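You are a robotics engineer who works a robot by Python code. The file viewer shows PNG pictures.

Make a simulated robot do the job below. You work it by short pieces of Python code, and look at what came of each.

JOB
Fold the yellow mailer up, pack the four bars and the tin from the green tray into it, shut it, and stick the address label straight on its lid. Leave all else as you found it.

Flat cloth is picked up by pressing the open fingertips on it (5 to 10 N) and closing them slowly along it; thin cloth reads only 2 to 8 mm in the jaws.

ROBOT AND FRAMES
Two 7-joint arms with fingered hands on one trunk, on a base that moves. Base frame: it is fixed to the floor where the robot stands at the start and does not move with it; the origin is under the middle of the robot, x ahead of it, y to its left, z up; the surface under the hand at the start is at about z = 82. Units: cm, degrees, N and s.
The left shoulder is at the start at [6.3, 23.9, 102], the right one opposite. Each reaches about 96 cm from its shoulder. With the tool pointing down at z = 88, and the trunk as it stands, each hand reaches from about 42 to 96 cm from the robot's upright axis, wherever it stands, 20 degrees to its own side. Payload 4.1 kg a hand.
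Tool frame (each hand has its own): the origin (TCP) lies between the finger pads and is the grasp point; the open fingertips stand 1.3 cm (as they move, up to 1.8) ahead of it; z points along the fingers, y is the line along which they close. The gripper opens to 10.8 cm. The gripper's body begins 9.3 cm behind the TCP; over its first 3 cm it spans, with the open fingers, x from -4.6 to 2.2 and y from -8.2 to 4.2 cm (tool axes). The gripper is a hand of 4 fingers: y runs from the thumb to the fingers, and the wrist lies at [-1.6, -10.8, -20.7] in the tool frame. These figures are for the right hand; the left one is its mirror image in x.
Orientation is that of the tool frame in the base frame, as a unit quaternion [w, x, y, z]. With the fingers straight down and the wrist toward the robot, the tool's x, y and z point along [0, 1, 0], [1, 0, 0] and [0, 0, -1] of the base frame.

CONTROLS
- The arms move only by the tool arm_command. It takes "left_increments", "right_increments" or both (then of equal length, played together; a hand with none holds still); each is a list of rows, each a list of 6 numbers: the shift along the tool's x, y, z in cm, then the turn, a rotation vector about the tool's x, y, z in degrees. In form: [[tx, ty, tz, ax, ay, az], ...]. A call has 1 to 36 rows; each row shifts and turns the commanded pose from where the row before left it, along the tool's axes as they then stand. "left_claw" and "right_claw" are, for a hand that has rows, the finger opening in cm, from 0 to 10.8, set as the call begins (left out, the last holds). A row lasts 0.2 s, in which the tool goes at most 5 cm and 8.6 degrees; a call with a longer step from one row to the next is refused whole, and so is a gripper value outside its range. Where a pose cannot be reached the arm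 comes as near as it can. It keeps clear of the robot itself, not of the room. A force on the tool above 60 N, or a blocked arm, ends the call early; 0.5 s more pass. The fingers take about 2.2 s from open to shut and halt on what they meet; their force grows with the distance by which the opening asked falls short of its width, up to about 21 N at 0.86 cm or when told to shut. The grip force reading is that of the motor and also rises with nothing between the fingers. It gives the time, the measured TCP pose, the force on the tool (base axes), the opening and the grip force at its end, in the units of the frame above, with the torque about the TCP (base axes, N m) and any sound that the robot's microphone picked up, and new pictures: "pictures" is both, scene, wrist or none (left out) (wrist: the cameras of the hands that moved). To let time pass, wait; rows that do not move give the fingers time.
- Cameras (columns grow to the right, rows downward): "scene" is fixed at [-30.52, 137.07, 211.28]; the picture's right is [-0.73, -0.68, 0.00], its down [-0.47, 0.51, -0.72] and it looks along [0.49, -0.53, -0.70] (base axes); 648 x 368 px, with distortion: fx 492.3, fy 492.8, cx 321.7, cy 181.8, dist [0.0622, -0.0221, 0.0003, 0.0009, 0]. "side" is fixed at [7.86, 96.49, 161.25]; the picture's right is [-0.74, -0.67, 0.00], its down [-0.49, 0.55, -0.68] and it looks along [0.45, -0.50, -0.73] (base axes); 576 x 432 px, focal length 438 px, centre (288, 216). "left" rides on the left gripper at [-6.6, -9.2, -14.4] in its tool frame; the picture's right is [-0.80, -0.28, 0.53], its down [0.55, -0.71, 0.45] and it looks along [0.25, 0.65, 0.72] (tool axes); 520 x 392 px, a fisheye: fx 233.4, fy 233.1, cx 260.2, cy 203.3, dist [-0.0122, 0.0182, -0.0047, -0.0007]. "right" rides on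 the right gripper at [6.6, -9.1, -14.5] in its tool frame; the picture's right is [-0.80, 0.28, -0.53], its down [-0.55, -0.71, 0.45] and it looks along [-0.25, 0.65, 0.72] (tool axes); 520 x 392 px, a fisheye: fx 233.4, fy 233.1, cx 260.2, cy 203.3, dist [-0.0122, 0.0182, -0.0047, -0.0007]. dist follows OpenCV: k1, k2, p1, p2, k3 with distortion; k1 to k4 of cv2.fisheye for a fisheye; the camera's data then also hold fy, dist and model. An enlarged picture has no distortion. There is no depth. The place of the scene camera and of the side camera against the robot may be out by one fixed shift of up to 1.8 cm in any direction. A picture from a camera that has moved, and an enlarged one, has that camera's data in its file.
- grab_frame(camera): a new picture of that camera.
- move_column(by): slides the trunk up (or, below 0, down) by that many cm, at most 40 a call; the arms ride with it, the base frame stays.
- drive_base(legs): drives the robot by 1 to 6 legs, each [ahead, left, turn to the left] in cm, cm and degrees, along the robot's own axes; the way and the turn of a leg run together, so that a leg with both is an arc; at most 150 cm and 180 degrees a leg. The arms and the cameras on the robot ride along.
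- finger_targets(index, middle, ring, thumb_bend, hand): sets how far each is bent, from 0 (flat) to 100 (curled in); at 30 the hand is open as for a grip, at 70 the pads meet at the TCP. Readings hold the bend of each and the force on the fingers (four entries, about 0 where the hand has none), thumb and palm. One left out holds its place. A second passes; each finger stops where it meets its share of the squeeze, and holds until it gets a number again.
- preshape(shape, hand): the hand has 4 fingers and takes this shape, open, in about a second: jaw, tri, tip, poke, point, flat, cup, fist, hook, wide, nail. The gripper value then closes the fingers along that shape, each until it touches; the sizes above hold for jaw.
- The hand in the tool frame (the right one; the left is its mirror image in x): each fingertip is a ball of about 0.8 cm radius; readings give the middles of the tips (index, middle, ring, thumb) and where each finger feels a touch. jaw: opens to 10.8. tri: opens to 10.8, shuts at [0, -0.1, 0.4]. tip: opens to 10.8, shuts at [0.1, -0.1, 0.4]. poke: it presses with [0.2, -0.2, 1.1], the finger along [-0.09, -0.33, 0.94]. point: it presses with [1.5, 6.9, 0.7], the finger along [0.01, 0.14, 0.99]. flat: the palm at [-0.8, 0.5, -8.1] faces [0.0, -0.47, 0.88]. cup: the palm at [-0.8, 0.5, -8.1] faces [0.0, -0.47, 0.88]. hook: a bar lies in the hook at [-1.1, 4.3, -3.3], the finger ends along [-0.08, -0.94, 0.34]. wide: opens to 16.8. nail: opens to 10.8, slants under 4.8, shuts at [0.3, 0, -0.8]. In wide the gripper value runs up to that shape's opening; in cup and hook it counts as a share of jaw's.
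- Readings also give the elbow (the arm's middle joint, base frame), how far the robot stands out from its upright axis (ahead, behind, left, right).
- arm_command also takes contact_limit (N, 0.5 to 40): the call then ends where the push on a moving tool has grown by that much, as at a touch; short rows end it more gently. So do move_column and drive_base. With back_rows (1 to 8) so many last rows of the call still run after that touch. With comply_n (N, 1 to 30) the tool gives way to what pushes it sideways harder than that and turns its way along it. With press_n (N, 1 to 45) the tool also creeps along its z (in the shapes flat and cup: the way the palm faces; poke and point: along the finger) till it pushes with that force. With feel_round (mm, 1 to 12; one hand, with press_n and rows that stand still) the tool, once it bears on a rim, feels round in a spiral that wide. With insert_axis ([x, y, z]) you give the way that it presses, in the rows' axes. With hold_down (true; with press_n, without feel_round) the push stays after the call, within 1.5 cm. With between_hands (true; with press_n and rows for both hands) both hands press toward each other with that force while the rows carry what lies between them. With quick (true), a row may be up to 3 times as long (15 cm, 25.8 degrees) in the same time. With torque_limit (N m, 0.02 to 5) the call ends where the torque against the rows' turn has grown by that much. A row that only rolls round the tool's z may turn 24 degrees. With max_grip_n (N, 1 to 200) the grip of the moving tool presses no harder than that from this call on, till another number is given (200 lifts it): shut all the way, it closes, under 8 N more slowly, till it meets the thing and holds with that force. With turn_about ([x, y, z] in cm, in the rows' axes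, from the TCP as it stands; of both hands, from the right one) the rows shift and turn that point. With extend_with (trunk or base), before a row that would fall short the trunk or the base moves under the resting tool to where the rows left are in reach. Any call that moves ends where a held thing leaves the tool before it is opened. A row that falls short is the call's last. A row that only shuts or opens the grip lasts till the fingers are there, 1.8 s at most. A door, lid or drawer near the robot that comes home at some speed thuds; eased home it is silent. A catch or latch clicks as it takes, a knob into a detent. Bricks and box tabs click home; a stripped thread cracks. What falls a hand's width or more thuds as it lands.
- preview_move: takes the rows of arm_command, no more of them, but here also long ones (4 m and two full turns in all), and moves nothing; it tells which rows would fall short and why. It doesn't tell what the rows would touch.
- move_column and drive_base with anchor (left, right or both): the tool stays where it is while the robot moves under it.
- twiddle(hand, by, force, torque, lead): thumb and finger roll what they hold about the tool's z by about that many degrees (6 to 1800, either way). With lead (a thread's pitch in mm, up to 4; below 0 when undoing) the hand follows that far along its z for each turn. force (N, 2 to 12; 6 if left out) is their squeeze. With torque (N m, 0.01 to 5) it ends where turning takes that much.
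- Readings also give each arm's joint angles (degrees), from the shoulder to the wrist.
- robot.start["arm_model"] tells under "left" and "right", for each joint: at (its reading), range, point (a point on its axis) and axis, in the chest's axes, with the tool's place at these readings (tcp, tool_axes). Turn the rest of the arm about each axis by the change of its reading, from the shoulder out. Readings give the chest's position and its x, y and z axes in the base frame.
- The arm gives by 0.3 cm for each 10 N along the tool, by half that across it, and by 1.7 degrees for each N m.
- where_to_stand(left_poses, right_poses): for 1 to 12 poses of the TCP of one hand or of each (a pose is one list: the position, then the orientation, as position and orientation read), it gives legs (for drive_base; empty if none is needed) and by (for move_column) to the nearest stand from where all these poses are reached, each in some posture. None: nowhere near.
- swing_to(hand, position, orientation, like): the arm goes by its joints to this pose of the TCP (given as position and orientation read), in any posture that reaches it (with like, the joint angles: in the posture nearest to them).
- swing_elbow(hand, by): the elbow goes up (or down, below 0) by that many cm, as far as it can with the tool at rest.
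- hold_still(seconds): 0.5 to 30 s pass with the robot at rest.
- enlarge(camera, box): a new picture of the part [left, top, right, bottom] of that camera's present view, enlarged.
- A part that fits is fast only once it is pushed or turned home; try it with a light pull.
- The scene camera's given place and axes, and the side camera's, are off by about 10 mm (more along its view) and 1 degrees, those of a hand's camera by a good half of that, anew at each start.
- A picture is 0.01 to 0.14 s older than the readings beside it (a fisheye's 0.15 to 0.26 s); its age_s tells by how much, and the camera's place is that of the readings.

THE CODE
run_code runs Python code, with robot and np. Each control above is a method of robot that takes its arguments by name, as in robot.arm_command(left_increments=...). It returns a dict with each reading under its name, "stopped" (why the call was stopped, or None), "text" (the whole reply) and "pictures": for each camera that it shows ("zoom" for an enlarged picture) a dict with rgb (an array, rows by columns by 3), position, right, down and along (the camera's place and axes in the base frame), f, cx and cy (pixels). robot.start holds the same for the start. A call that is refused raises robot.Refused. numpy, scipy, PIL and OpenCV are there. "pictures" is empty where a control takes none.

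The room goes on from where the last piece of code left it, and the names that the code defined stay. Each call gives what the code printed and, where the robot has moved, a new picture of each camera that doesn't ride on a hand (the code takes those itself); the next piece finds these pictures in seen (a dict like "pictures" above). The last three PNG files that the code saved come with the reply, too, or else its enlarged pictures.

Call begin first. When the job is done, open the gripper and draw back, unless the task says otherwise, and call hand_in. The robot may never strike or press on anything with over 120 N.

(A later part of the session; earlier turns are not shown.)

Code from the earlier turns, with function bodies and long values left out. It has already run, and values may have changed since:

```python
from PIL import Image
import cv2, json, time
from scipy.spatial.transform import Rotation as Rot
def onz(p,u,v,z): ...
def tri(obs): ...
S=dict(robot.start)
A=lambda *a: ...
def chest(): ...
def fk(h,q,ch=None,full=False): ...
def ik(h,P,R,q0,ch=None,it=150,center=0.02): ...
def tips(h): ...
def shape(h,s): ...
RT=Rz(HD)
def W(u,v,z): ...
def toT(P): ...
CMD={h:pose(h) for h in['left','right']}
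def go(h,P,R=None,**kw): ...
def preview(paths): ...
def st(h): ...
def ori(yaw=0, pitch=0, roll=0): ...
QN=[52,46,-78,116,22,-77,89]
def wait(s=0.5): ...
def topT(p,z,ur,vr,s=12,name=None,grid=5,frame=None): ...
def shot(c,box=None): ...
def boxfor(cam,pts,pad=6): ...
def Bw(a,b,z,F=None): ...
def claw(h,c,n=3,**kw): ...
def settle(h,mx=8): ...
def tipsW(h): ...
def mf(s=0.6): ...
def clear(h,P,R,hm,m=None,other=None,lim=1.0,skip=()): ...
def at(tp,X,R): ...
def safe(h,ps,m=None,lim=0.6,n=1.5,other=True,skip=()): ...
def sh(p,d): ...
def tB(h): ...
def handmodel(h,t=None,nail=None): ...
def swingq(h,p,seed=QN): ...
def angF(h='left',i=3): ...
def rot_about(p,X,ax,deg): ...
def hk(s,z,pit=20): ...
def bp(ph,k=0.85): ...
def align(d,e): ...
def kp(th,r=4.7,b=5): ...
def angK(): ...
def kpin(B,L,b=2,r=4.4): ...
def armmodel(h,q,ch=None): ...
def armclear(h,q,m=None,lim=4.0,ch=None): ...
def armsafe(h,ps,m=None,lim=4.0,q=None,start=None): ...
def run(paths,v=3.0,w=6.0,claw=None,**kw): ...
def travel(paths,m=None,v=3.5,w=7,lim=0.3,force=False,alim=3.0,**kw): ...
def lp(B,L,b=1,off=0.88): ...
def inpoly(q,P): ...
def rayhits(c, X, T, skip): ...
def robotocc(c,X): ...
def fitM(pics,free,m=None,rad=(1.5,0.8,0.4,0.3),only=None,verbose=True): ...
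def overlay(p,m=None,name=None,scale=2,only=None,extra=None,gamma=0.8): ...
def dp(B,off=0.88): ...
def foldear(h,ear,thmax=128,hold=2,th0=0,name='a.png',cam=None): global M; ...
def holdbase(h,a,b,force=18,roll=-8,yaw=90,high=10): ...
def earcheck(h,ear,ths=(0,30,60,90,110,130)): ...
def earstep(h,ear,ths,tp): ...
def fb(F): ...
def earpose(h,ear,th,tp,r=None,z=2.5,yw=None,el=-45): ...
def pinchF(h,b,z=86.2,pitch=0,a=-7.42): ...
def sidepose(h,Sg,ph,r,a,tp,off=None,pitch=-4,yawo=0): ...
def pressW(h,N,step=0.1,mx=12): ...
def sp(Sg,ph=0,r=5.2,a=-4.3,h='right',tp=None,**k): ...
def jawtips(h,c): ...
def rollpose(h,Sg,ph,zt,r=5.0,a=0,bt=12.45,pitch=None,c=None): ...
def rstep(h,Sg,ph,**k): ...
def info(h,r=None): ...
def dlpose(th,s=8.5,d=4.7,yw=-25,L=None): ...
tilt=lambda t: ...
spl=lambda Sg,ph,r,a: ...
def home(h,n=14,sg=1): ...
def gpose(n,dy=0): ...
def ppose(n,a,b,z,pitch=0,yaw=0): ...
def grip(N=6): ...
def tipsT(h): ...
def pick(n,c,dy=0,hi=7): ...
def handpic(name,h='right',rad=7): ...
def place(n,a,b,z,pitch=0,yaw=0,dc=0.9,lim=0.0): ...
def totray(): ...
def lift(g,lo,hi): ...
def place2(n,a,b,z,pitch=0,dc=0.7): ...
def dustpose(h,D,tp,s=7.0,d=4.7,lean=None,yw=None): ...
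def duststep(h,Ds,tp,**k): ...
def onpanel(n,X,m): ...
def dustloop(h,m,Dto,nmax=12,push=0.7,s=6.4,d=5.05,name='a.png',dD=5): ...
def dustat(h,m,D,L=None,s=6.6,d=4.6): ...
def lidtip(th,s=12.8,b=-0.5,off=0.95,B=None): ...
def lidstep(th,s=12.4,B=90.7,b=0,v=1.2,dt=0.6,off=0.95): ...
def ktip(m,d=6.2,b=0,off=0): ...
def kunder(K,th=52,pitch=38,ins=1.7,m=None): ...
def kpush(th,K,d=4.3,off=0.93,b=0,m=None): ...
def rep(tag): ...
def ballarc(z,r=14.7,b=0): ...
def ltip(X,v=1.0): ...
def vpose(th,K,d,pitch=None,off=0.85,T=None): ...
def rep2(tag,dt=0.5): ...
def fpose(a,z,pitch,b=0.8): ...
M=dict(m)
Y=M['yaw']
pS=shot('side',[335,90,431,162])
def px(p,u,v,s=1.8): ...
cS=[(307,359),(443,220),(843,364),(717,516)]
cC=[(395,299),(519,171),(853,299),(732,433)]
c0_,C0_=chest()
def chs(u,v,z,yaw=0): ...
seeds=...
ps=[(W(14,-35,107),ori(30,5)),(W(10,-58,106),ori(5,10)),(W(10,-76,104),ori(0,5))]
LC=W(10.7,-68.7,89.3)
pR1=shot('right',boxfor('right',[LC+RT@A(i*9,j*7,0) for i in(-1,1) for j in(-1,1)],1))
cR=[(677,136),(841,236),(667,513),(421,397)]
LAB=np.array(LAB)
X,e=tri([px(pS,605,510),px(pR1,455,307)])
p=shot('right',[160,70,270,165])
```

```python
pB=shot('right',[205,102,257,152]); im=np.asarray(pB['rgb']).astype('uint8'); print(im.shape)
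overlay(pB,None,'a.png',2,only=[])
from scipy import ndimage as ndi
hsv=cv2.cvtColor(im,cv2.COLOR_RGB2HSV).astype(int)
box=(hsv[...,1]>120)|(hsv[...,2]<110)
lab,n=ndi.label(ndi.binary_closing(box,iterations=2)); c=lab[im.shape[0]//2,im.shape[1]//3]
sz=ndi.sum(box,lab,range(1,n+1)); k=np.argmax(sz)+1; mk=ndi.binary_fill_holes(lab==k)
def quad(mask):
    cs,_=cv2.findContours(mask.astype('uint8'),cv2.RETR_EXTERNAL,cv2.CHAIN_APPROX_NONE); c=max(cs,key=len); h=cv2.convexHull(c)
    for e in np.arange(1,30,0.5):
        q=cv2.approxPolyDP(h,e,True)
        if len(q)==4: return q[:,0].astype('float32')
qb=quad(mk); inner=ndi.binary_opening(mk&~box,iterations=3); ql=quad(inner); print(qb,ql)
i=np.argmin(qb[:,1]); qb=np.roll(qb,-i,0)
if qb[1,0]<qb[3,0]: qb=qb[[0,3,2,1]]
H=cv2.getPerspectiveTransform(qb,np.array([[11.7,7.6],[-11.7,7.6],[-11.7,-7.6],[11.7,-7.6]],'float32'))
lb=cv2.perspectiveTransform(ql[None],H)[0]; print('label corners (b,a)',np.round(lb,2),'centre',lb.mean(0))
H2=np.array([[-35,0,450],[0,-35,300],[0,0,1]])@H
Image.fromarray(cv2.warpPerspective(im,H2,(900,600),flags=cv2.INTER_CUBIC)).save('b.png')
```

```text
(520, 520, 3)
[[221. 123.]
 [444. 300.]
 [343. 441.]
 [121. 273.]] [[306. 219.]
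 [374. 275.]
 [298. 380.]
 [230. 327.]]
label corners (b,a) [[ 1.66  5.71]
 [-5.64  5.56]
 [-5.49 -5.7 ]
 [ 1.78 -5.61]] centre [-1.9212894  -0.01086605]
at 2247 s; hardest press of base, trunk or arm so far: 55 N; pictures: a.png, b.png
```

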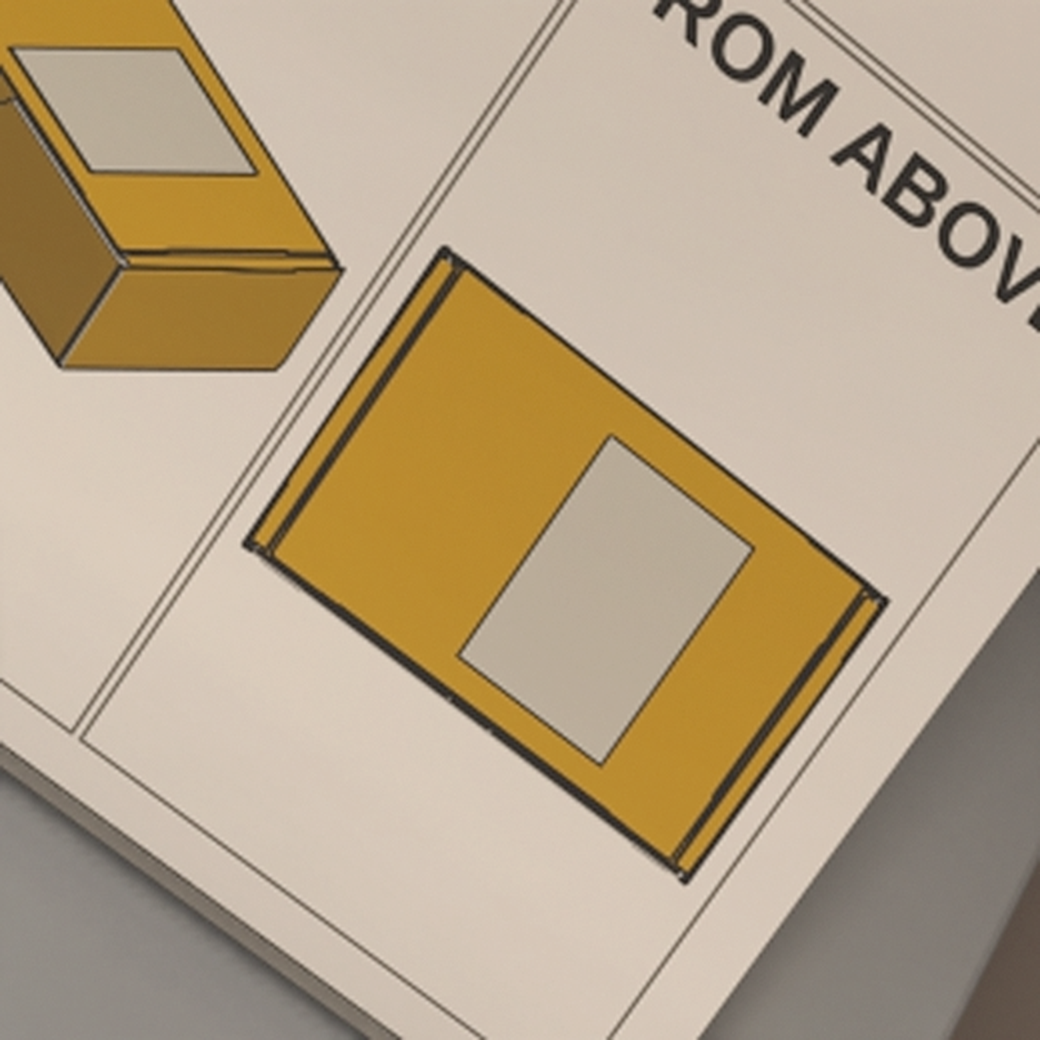

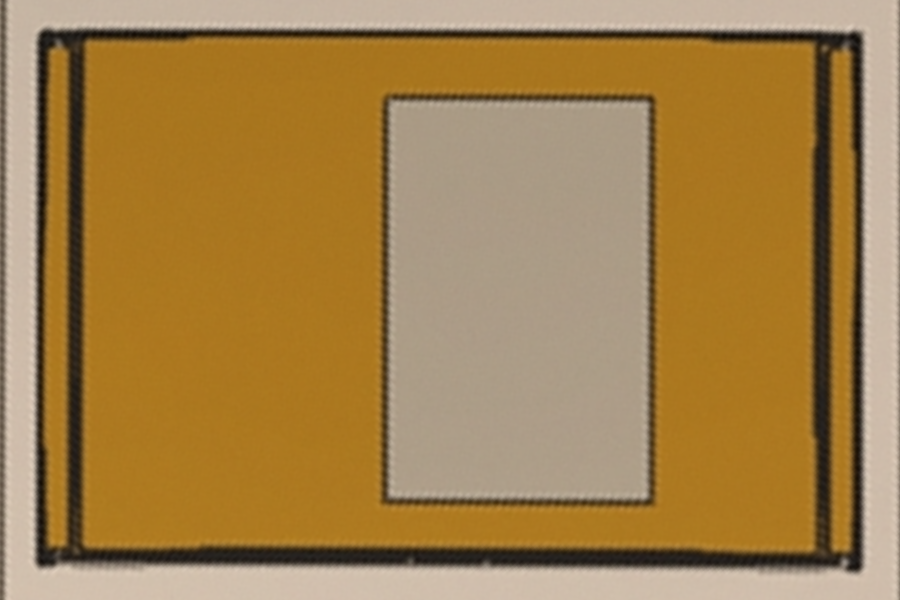

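```python
TGT=(0.0,-2.0)
shape('right','tri'); claw('right',3.0,n=6); settle('right'); print(tips('right'))
claw('right',0.0,n=8,max_grip_n=6); settle('right'); TT0=tips('right'); print(TT0,S['right_finger forces'],S['right_opening'])
claw('right',3.0,n=6); settle('right'); print(tips('right'))
travel({'right':[(W(-10,-72,112),ori(0,15))]},M); st('right')
pg=(W(-12,-70,110),ori(-0.8,70))
for sd in([-12,65,-24,73,61,57,10],[-7,49,-6,58,34,62,24]):
    q,e,a_,mg=ik('right',*pg,np.array(sd,float)); print(np.round(q),e,mg)
```

```text
[[ 0.86  2.22  0.45]
 [-1.04  2.16  0.42]
 [-2.66 -0.77 -6.03]
 [-0.09 -2.34  0.27]]
[[ 0.88  0.4   0.35]
 [-0.96  0.19  0.31]
 [-2.72 -0.39 -7.12]
 [ 0.14 -0.57  0.27]] [0.1, 0.0, 0.1, 0.1, 0.0, 0.0] 0.01
[[ 1.    2.23  0.47]
 [-0.94  2.28  0.37]
 [-2.77 -0.84 -6.04]
 [-0.08 -2.34  0.21]]
right uvz [ -9.92 -71.95 112.09] err [0.08 0.05 0.09] F [ 0.4  0.4 -0.5] ff [0.0, 0.0, 0.1, 0.0, 0.0, 0.0] q [73, 136, -94, 100, 150, -33, -49]
[-42.  45.  40.  97.   2.  38.  61.] 6.699362425185278e-07 24.166151496671183
[-39.  43.  42.  95.  -4.  39.  66.] 4.631100712830853e-07 26.552965615387315
at 2262 s; hardest press of base, trunk or arm so far: 55 N; pictures: scene, side
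```

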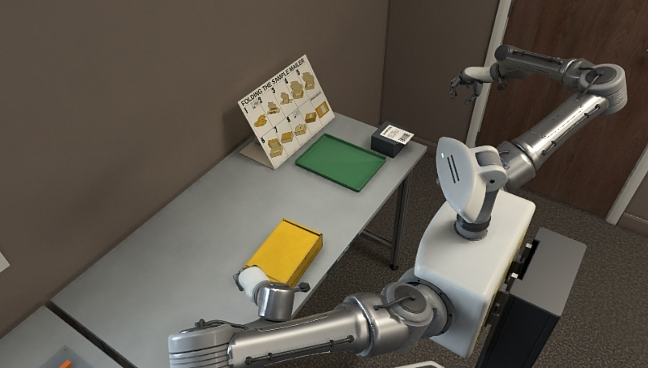

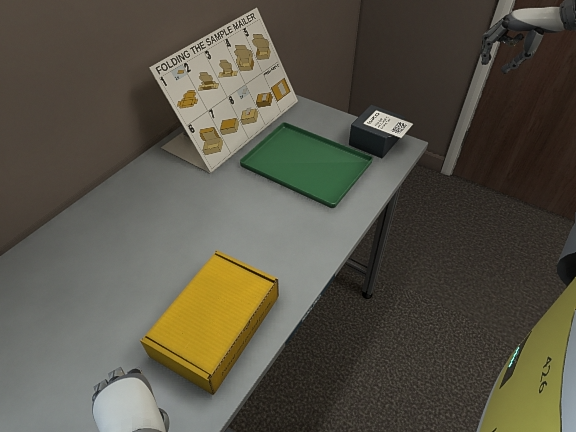

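```python
path=[pg,(W(-4,-68.3,92),ori(-0.8,78)),(W(5.8,-68.3,89.7),ori(-0.8,78)),(W(4,-68.3,97),ori(-0.8,72)),(W(5,-45,100),ori(0,65)),(W(6,-20,100),ori(2,60)),(Bw(-5,-2,98),ori(Y,58)),(Bw(-5,-2,92),ori(Y,52))]
for sd in([-42,45,40,97,2,38,61],[-12,65,-24,73,61,57,10],[10,80,-56,95,-88,-65,143],[20,100,-70,95,120,50,-30]):
    q=np.array(sd,float); print('seed',sd); prev=None
    for P,R in path:
        if prev is not None:
            for w_ in np.linspace(0,1,7)[1:-1]:
                Rm=Rot.from_rotvec(w_*Rot.from_matrix(R@prev[1].T).as_rotvec()).as_matrix()@prev[1]
                q,e,a_,mg=ik('right',prev[0]*(1-w_)+P*w_,Rm,q,it=28,center=0.01)
        q,e,a_,mg=ik('right',P,R,q,it=40,center=0.01); prev=(P,R)
        cl=armclear('right',q,M,15); print('   ',np.round(q).astype(int).tolist(),round(e,2),round(mg),min(list(cl.values()) or [15]),np.round(toT(fk('right',q,None,True)[2][3])).tolist())
```

```text
seed [-42, 45, 40, 97, 2, 38, 61]
    [-41, 44, 41, 96, 0, 38, 63] 0.0 25 15 [-59.0, -48.0, 104.0]
    [-18, 34, 26, 70, -2, 57, 45] 0.0 48 15 [-47.0, -44.0, 94.0]
    [-4, 36, 20, 56, -2, 57, 42] 0.0 54 9.9 [-38.0, -45.0, 93.0]
    [-14, 40, 24, 76, -5, 40, 51] 0.0 52 13.4 [-44.0, -47.0, 95.0]
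    [-22, 27, 13, 118, -21, 5, 53] 0.0 26 15 [-50.0, -39.0, 91.0]
    [-17, 12, -19, 132, -44, -22, 45] 0.0 12 15 [-47.0, -28.0, 87.0]
    [-13, -10, -35, 115, -72, -24, 52] 0.0 13 13.9 [-43.0, -13.0, 87.0]
    [-10, -3, -38, 110, -72, -31, 60] 0.0 20 11.8 [-42.0, -17.0, 86.0]
seed [-12, 65, -24, 73, 61, 57, 10]
    [-65, 65, 29, 105, 56, 49, 20] 0.01 1 15 [-61.0, -53.0, 121.0]
    [-28, 56, -4, 79, 46, 62, 16] 0.0 38 15 [-50.0, -53.0, 104.0]
    [-10, 54, -12, 66, 44, 60, 17] 0.0 55 11.1 [-41.0, -52.0, 101.0]
    [-24, 61, 1, 86, 49, 44, 14] 0.0 42 15 [-47.0, -55.0, 106.0]
    [-22, 24, 17, 130, 45, -10, -13] 0.0 14 15 [-50.0, -37.0, 91.0]
    [-19, -11, -11, 141, 5, -28, -17] 0.0 3 15 [-47.0, -13.0, 87.0]
    [-21, -22, -32, 116, -57, -13, 25] 0.82 1 15 [-47.0, -5.0, 90.0]
    [-19, -17, -30, 110, -68, -16, 44] 0.0 6 12.5 [-46.0, -9.0, 88.0]
seed [10, 80, -56, 95, -88, -65, 143]
    [-12, 117, -78, 86, -78, -104, 171] 2.8 1 15 [-37.0, -57.0, 138.0]
    [-3, 83, -66, 60, -91, -95, 171] 2.25 1 15 [-37.0, -59.0, 116.0]
    [13, 75, -74, 48, -91, -87, 171] 2.44 1 12.6 [-31.0, -58.0, 112.0]
    [9, 91, -72, 67, -89, -81, 171] 2.18 1 15 [-34.0, -60.0, 122.0]
    [3, 95, -60, 111, -80, -71, 161] 0.0 11 15 [-35.0, -60.0, 124.0]
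    [13, 61, -62, 131, -65, -70, 105] 0.0 13 15 [-29.0, -53.0, 104.0]
    [22, 25, -68, 117, -63, -74, 82] 0.0 27 12.6 [-21.0, -34.0, 91.0]
    [18, 24, -67, 112, -62, -70, 84] 0.0 32 11.1 [-24.0, -34.0, 90.0]
seed [20, 100, -70, 95, 120, 50, -30]
    [1, 117, -86, 109, 95, 102, 8] 0.0 13 15 [-38.0, -57.0, 138.0]
    [3, 85, -75, 84, 91, 98, 1] 0.0 17 15 [-36.0, -59.0, 117.0]
    [9, 75, -68, 71, 88, 85, 4] 0.0 30 11.8 [-33.0, -58.0, 112.0]
    [3, 91, -64, 91, 92, 79, 0] 0.0 36 15 [-35.0, -60.0, 122.0]
    [6, 97, -58, 134, 111, 73, -41] 0.0 10 15 [-35.0, -60.0, 126.0]
    [13, 64, -48, 143, 134, 73, -95] 5.86 1 15 [-29.0, -55.0, 106.0]
    [21, 27, -55, 136, 130, 75, -119] 0.0 8 15 [-21.0, -35.0, 92.0]
    [19, 27, -56, 131, 132, 73, -116] 0.0 13 15 [-23.0, -35.0, 91.0]
at 2262 s; hardest press of base, trunk or arm so far: 55 N; pictures: none, as the robot has not moved
```

```python
r=swingq('right',pg,np.array([-35,48,28,95,15,40,50.])); print(r['stopped'])
RG=ori(-0.8,78)
ps=[(W(-6,-68.3,96),RG),(W(0.5,-68.3,89.9),RG)]
travel({'right':ps},M); st('right')
p=shot('right'); overlay(p,None,'b.png',2,only=[],extra=list(LAB))
pR2=shot('right',boxfor('right',[LC+RT@A(i*8,j*6,k*3) for i in(-1,1) for j in(-1,1) for k in(-1,1)],1)); overlay(pR2,None,'a.png',1.8,only=[],extra=list(LAB))
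pS2=shot('side',[345,90,441,162]); overlay(pS2,None,'c.png',1.8,only=[],extra=list(tipsW('right')));
```

```text
swing right [-35.  40.  46.  93. -15.  41.  75.] 0.0 31
right uvz [-12.01 -69.95 110.03] err [0. 0. 0.] F [ 0.2 -0.3  0.1] ff [0.0, 0.0, 0.0, 0.0, 0.0, 0.0] q [-57, 57, 32, 103, 40, 42, 32]
None
right uvz [  0.63 -68.39  89.78] err [ 0.13 -0.09 -0.12] F [-0.   0.7  0.1] ff [0.0, 0.1, 0.0, 0.1, 0.1, 0.0] q [-17, 49, -1, 68, 34, 60, 23]
at 2271 s; hardest press of base, trunk or arm so far: 55 N; pictures: scene, side, b.png, a.png, c.png
```

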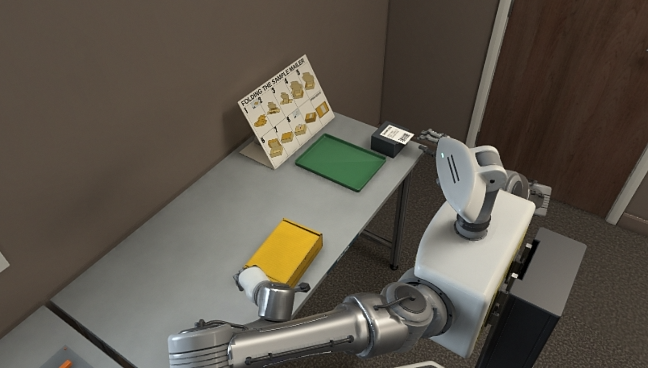

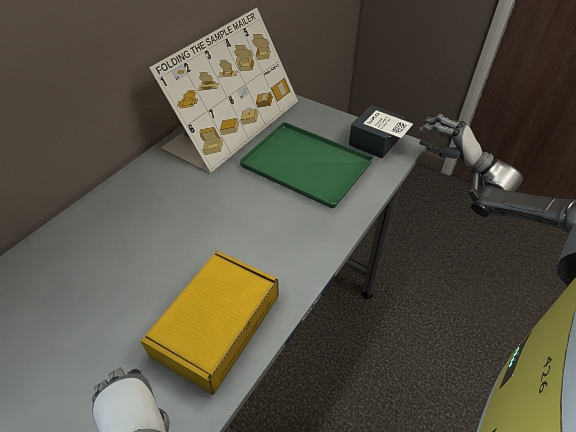

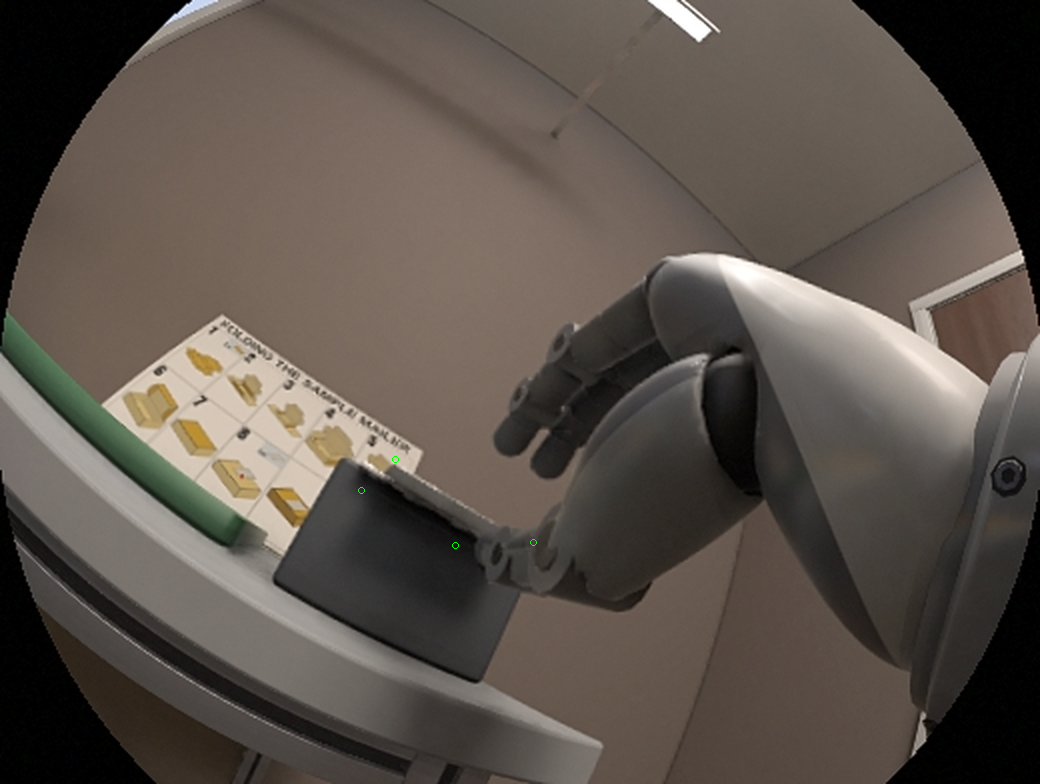

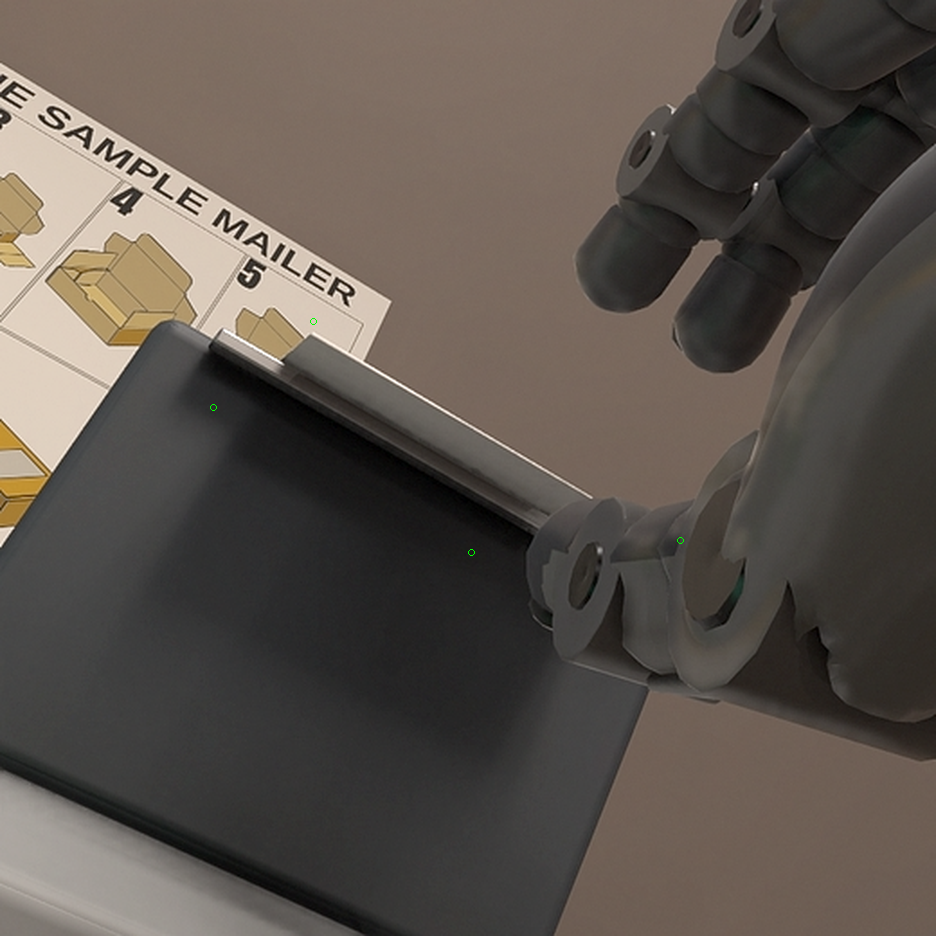

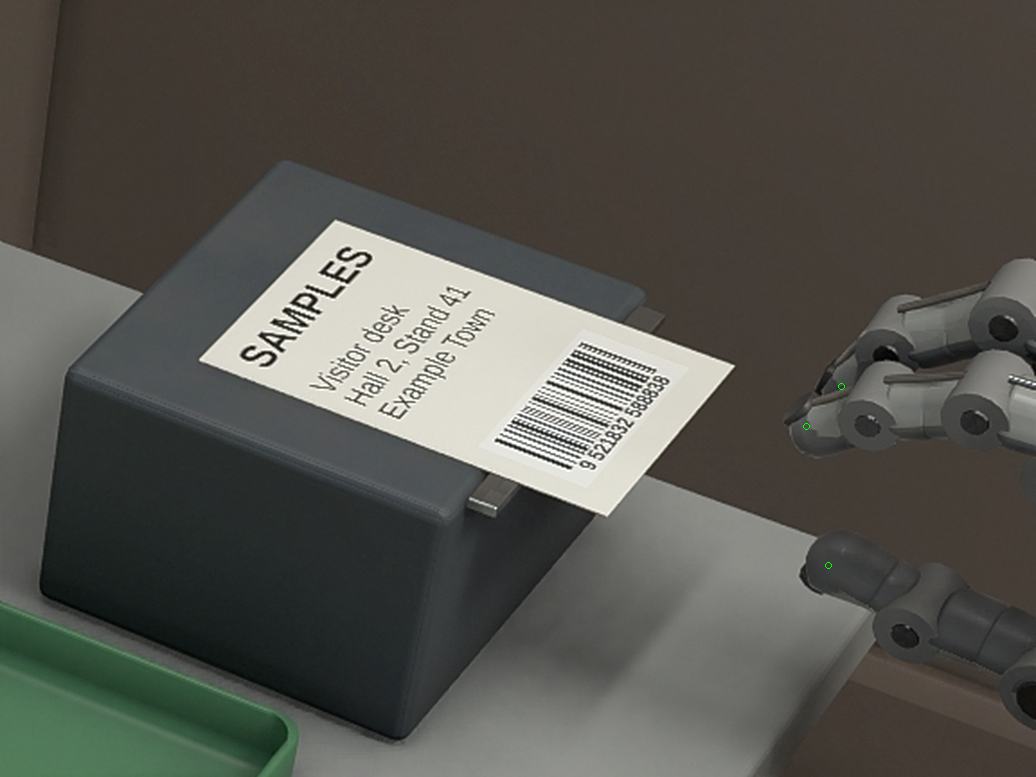

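```python
X,e=tri([px(pR1,421,397),px(pR2,311,334)]); print(np.round(toT(X),2),e)
Xb,e=tri([px(pR1,455,307),px(pR2,224,329)]); print('bar',np.round(toT(Xb),2),e)
zl=X[2]
L4=np.array([toT(onz(*px(pR1,*c),zl)) for c in cR]); print(np.round(L4,2))
ne=(L4[2]+L4[3])/2; fe=(L4[0]+L4[1])/2; yawL=np.degrees(np.arctan2(*(fe-ne)[[1,0]])); print(ne,yawL)
RG=ori(yawL,78)
# thumb ball 0.95 cm in from the near edge, jaw's middle on the label's plane
G=at(A(0,-0.08,0.33),W(ne[0]+1.1,ne[1],zl),RG)
print(np.round(toT(G[0]),2),[np.round(toT(G[0]+RG@t),2).tolist() for t in tips('right')])
print(clear('right',*G,handmodel('right'),False,None,2))
r=travel({'right':[sh(G,RT@A(-2.5,0,0)),G]},M,v=1.2,lim=0.1,contact_limit=3); print(r['stopped']); st('right')
print(np.round([toT(t) for t in tipsW('right')],2))
pS2=shot('side',[345,90,441,162]); overlay(pS2,None,'c.png',1.8,only=[])
p=shot('right',[200,180,330,320]); overlay(p,None,'a.png',1.8,only=[]);
```

```text
[  5.31 -64.46  89.47] [array([1.3, 0.8]), array([-1.9, -1.7])]
bar [  7.8  -63.34  89.41] [array([1.3, 0.7]), array([-1.7, -1.7])]
[[ 16.81 -64.56  89.47]
 [ 16.68 -72.2   89.47]
 [  5.19 -72.06  89.47]
 [  5.32 -64.38  89.47]]
[  5.25545452 -68.22221466  89.47207   ] -0.7839876553414026
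[  6.05 -68.22  89.62] [[6.99, -67.23, 91.7], [6.87, -69.17, 91.77], [-0.07, -70.9, 90.05], [5.77, -68.29, 87.29]]
{'printer:thbtip': 0.7, 'printer:midtip': 1.8, 'printer:idxtip': 1.7}
None
right uvz [  6.09 -68.14  89.55] err [ 0.04  0.08 -0.07] F [-0.  -0.2 -0.6] ff [0.1, 0.1, 0.0, 0.0, 0.0, 0.0] q [-9, 49, -4, 62, 33, 58, 23]
[[ 7.020e+00 -6.715e+01  9.164e+01]
 [ 6.920e+00 -6.909e+01  9.170e+01]
 [-2.000e-02 -7.085e+01  8.998e+01]
 [ 5.810e+00 -6.821e+01  8.722e+01]]
at 2274 s; hardest press of base, trunk or arm so far: 55 N; pictures: scene, side, c.png, a.png
```

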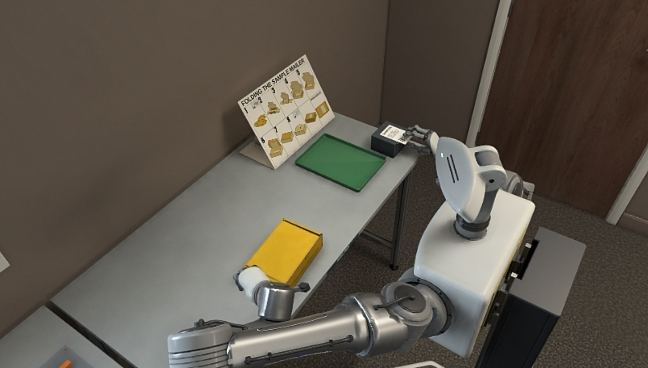

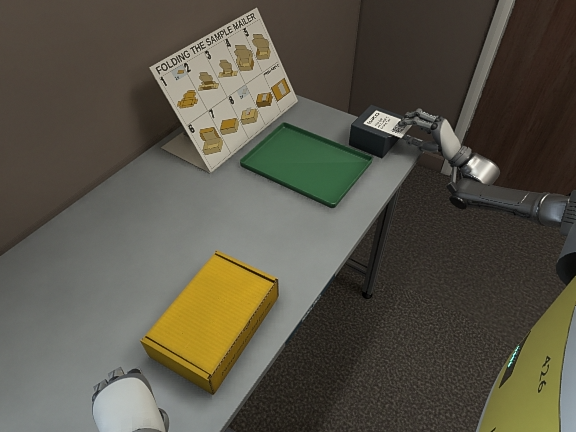

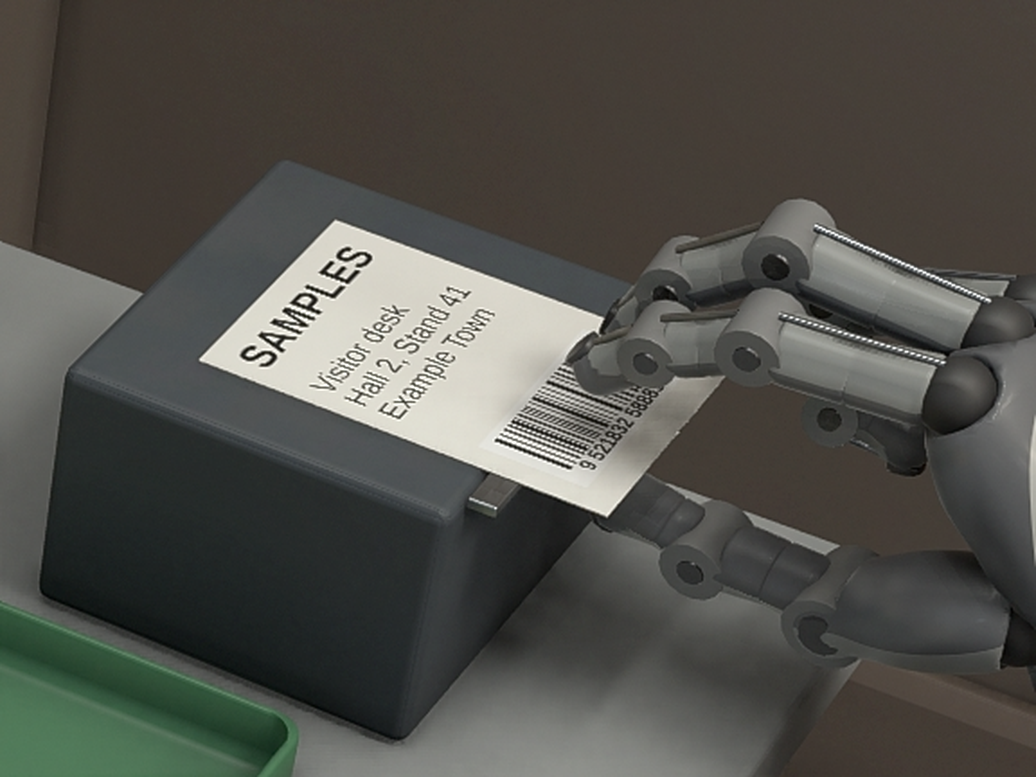

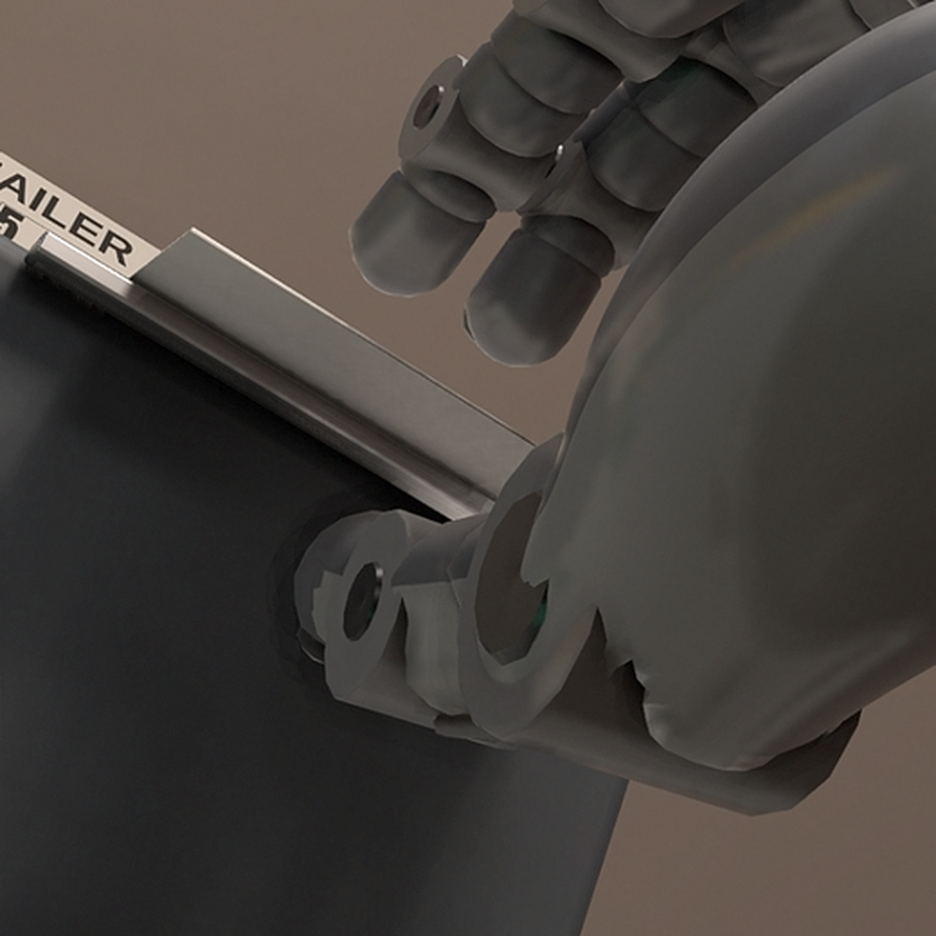

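```python
claw('right',0.8,n=6,max_grip_n=6); settle('right'); print(np.round([toT(t) for t in tipsW('right')],2).tolist(),S['right_finger forces'])
claw('right',0.0,n=8,max_grip_n=6); settle('right'); print(np.round([toT(t) for t in tipsW('right')],2).tolist(),S['right_finger forces'],S['right_opening']); print(mf(0.6))
print(tips('right'))
pS2=shot('side',[345,90,441,162]); overlay(pS2,None,'c.png',1.8,only=[])
p=shot('right',[200,180,330,320]); overlay(p,None,'a.png',1.8,only=[]);
```

```text
[[6.62, -67.22, 90.57], [6.8, -69.04, 90.58], [-0.06, -70.85, 89.99], [6.1, -68.17, 88.33]] [0.1, 0.1, 0.0, 0.0, 0.0, 0.1]
[[6.74, -67.31, 90.25], [6.69, -69.16, 90.19], [-0.83, -70.85, 90.81], [6.34, -68.08, 88.82]] [2.2, 3.3, 0.0, 0.0, 3.9, 0.0] 0.0
{'left': array([ 0.2 , -0.41,  0.09]), 'right': array([-0.15,  1.33,  1.28])}
[[ 0.9   0.63  0.42]
 [-0.95  0.57  0.4 ]
 [-2.73 -0.37 -7.07]
 [ 0.12 -0.85  0.33]]
at 2280 s; hardest press of base, trunk or arm so far: 55 N; pictures: scene, side, c.png, a.png
```

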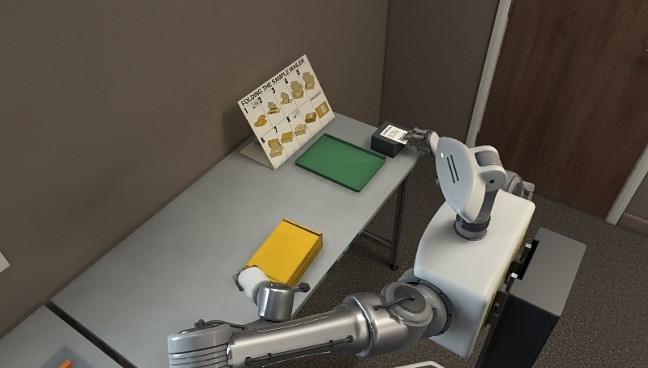

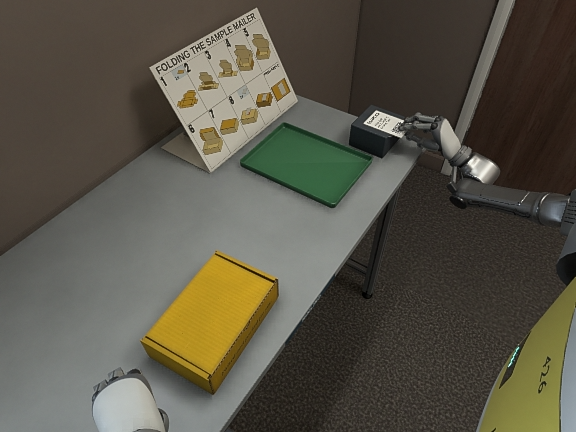

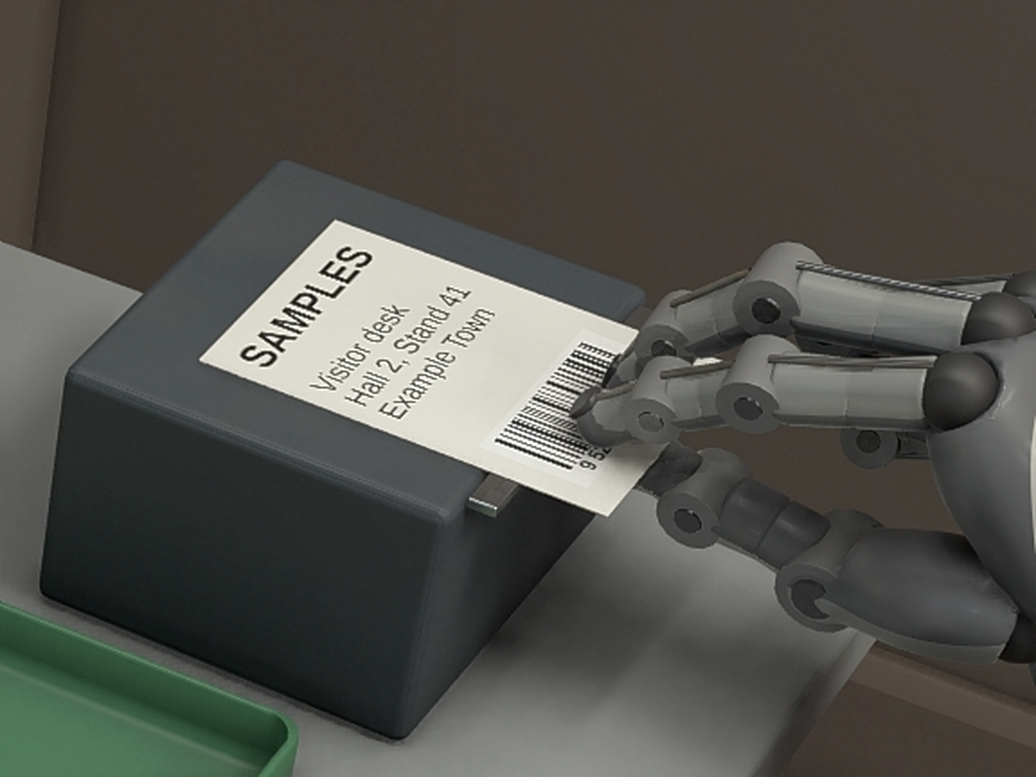

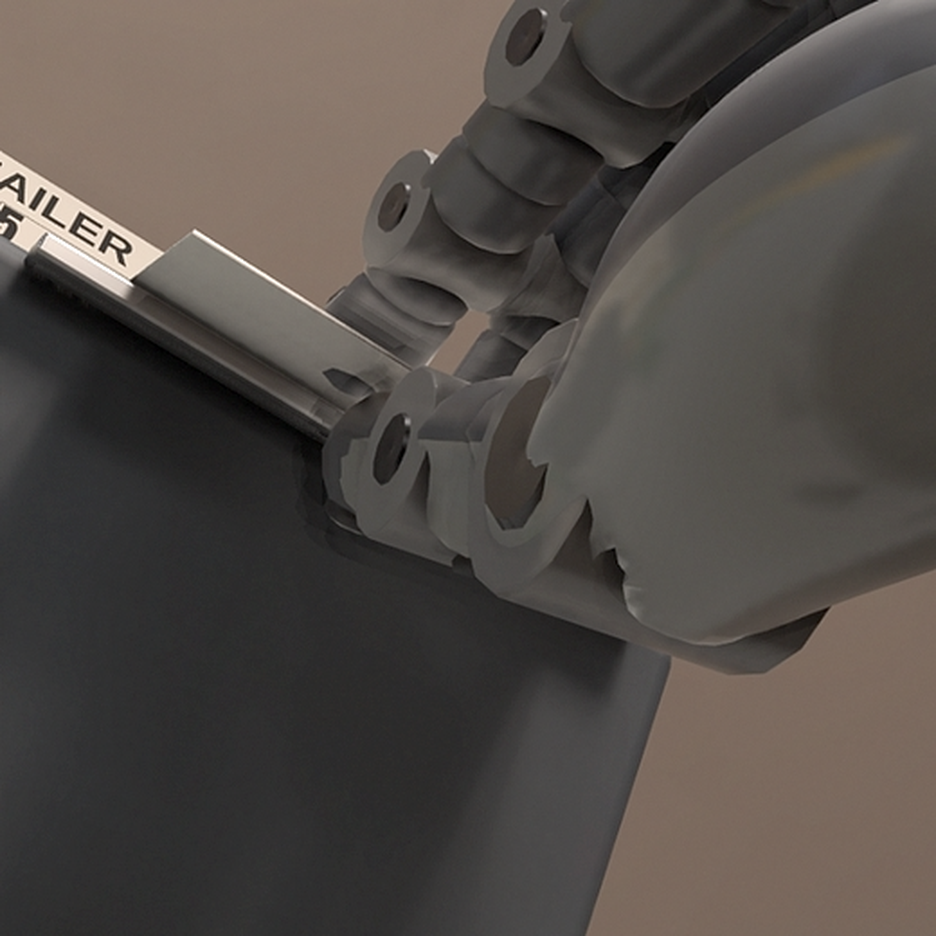

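```python
for k in range(8):
    r=go('right',CMD['right'][0]+RT@A(-0.06,0,0.15),v=0.5); f=mf(0.5)['right']
    print(k,f,S['right_finger forces'],np.round(toT(tipsW('right')[3]),2),[l for l in r['text'].split('\n') if 'heard' in l or 'sound' in l])
    if np.linalg.norm(f)>6 or r['stopped']: break
pS2=shot('side',[345,90,441,162]); overlay(pS2,None,'c.png',1.8,only=[])
p=shot('right',[170,180,330,340]); overlay(p,None,'a.png',1.8,only=[]);
```

```text
0 [0.9  1.37 0.14] [1.6, 3.4, 0.1, 0.0, 4.8, 0.1] [  6.33 -68.13  88.82] []
1 [0.04 0.13 0.21] [2.1, 3.0, 0.0, 0.1, 4.9, 0.1] [  5.99 -68.06  88.94] []
2 [-0.16 -0.13  0.06] [2.1, 2.9, 0.1, 0.0, 4.8, 0.0] [  6.03 -68.23  89.16] []
3 [ 0.28 -0.21  0.2 ] [2.1, 3.1, 0.0, 0.2, 4.8, 0.0] [  6.02 -68.08  89.35] []
4 [-0.06  0.01 -0.24] [1.9, 2.8, 0.0, 0.0, 4.6, 0.0] [  5.98 -68.19  89.31] []
5 [-0.09  0.1   0.19] [2.1, 2.6, 0.1, 0.1, 4.6, 0.0] [  5.84 -68.18  89.57] []
6 [ 0.02 -0.04  0.  ] [2.2, 2.7, 0.0, 0.0, 4.9, 0.0] [  5.78 -68.2   89.68] []
7 [-0.41 -0.23  0.29] [2.1, 2.6, 0.1, 0.1, 4.5, 0.1] [  5.7  -68.04  89.84] []
at 2289 s; hardest press of base, trunk or arm so far: 55 N; pictures: scene, side, c.png, a.png
```

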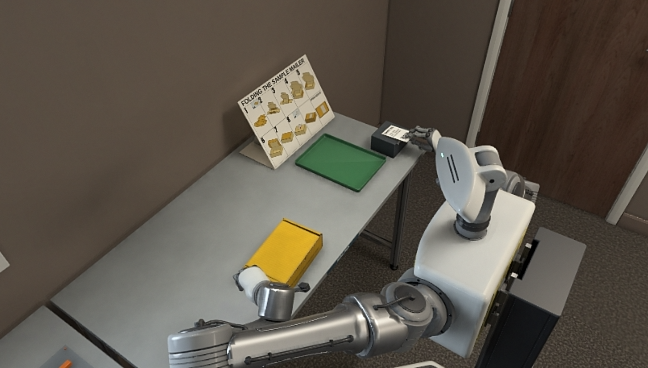

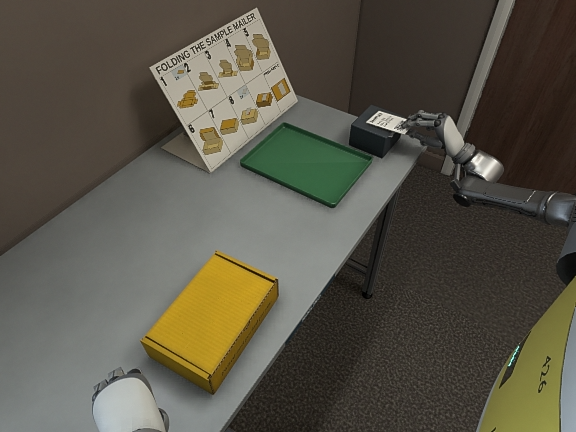

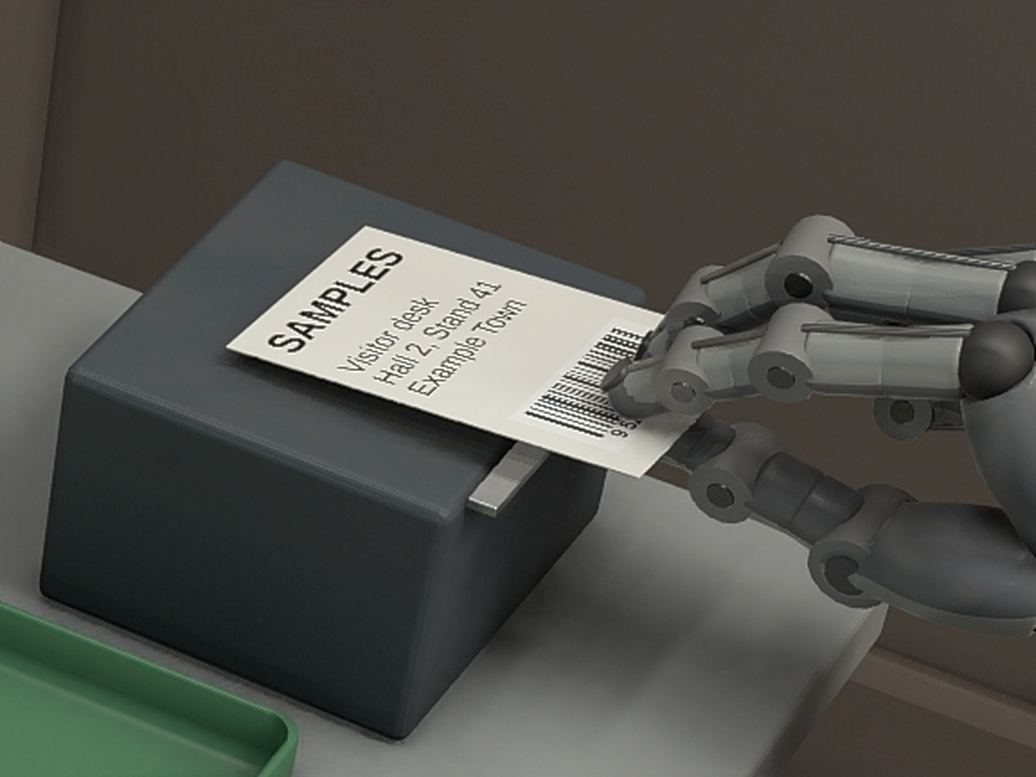

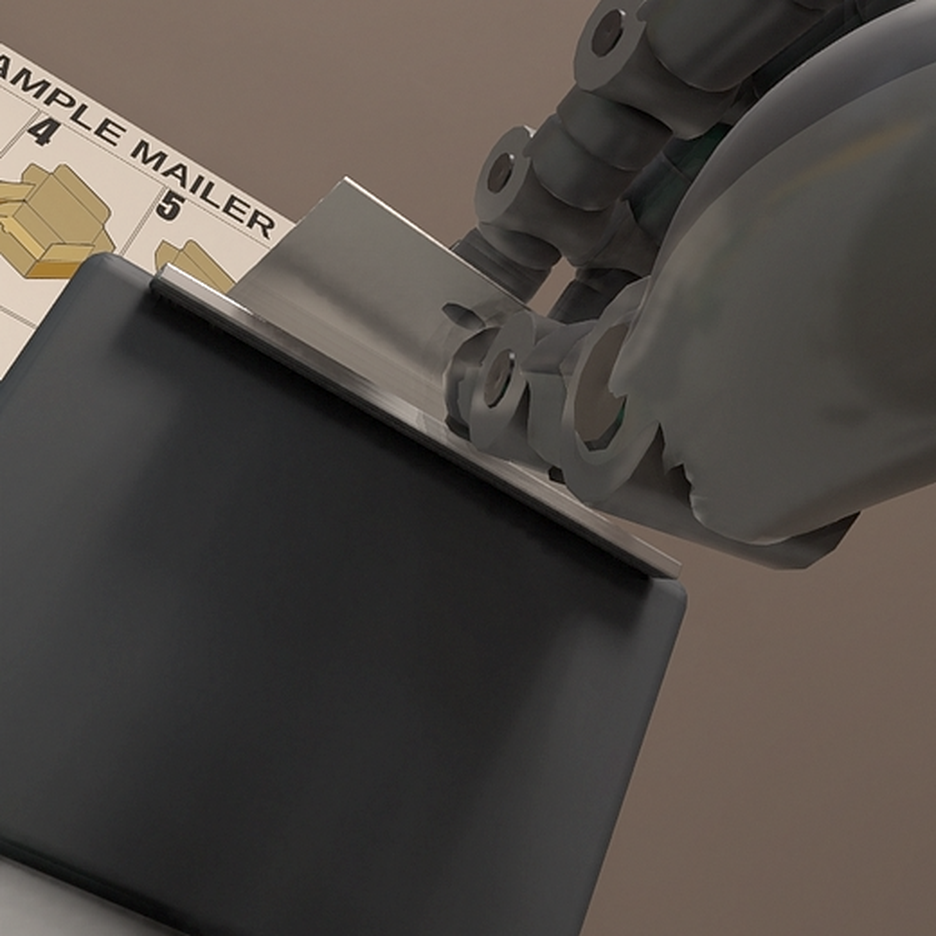

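```python
for k in range(4):
    r=go('right',CMD['right'][0]+RT@A(0,0,1.25),v=0.7); f=mf(0.5)['right']
    print(k,f,S['right_finger forces'],np.round(tips('right')[[0,1,3]],2).tolist())
    if r['stopped']: break
pS2=shot('side',[350,75,446,147]); overlay(pS2,None,'c.png',1.8,only=[])
pR3=shot('right',[170,180,330,340]); overlay(pR3,None,'a.png',1.8,only=[])
wait(10)
pS3=shot('side',[350,75,446,147]); overlay(pS3,None,'b.png',1.8,only=[]);
```

```text
0 [-0.06  0.06  0.08] [2.0, 2.2, 0.1, 0.0, 4.2, 0.1] [[0.93, 0.62, 0.37], [-0.91, 0.39, 0.42], [0.12, -0.85, 0.33]]
1 [ 0.33  0.16 -0.32] [2.0, 2.3, 0.1, 0.0, 4.2, 0.0] [[0.93, 0.62, 0.37], [-0.91, 0.47, 0.26], [0.12, -0.85, 0.33]]
2 [-0.21  0.31  0.12] [2.2, 2.2, 0.0, 0.0, 4.4, 0.0] [[0.93, 0.62, 0.37], [-0.96, 0.4, 0.27], [0.12, -0.85, 0.33]]
3 [ 0.17  0.08 -0.3 ] [2.2, 2.1, 0.1, 0.0, 4.2, 0.1] [[0.93, 0.62, 0.37], [-0.93, 0.42, 0.42], [0.12, -0.85, 0.33]]
at 2305 s; hardest press of base, trunk or arm so far: 55 N; pictures: scene, side, c.png, a.png, b.png
```

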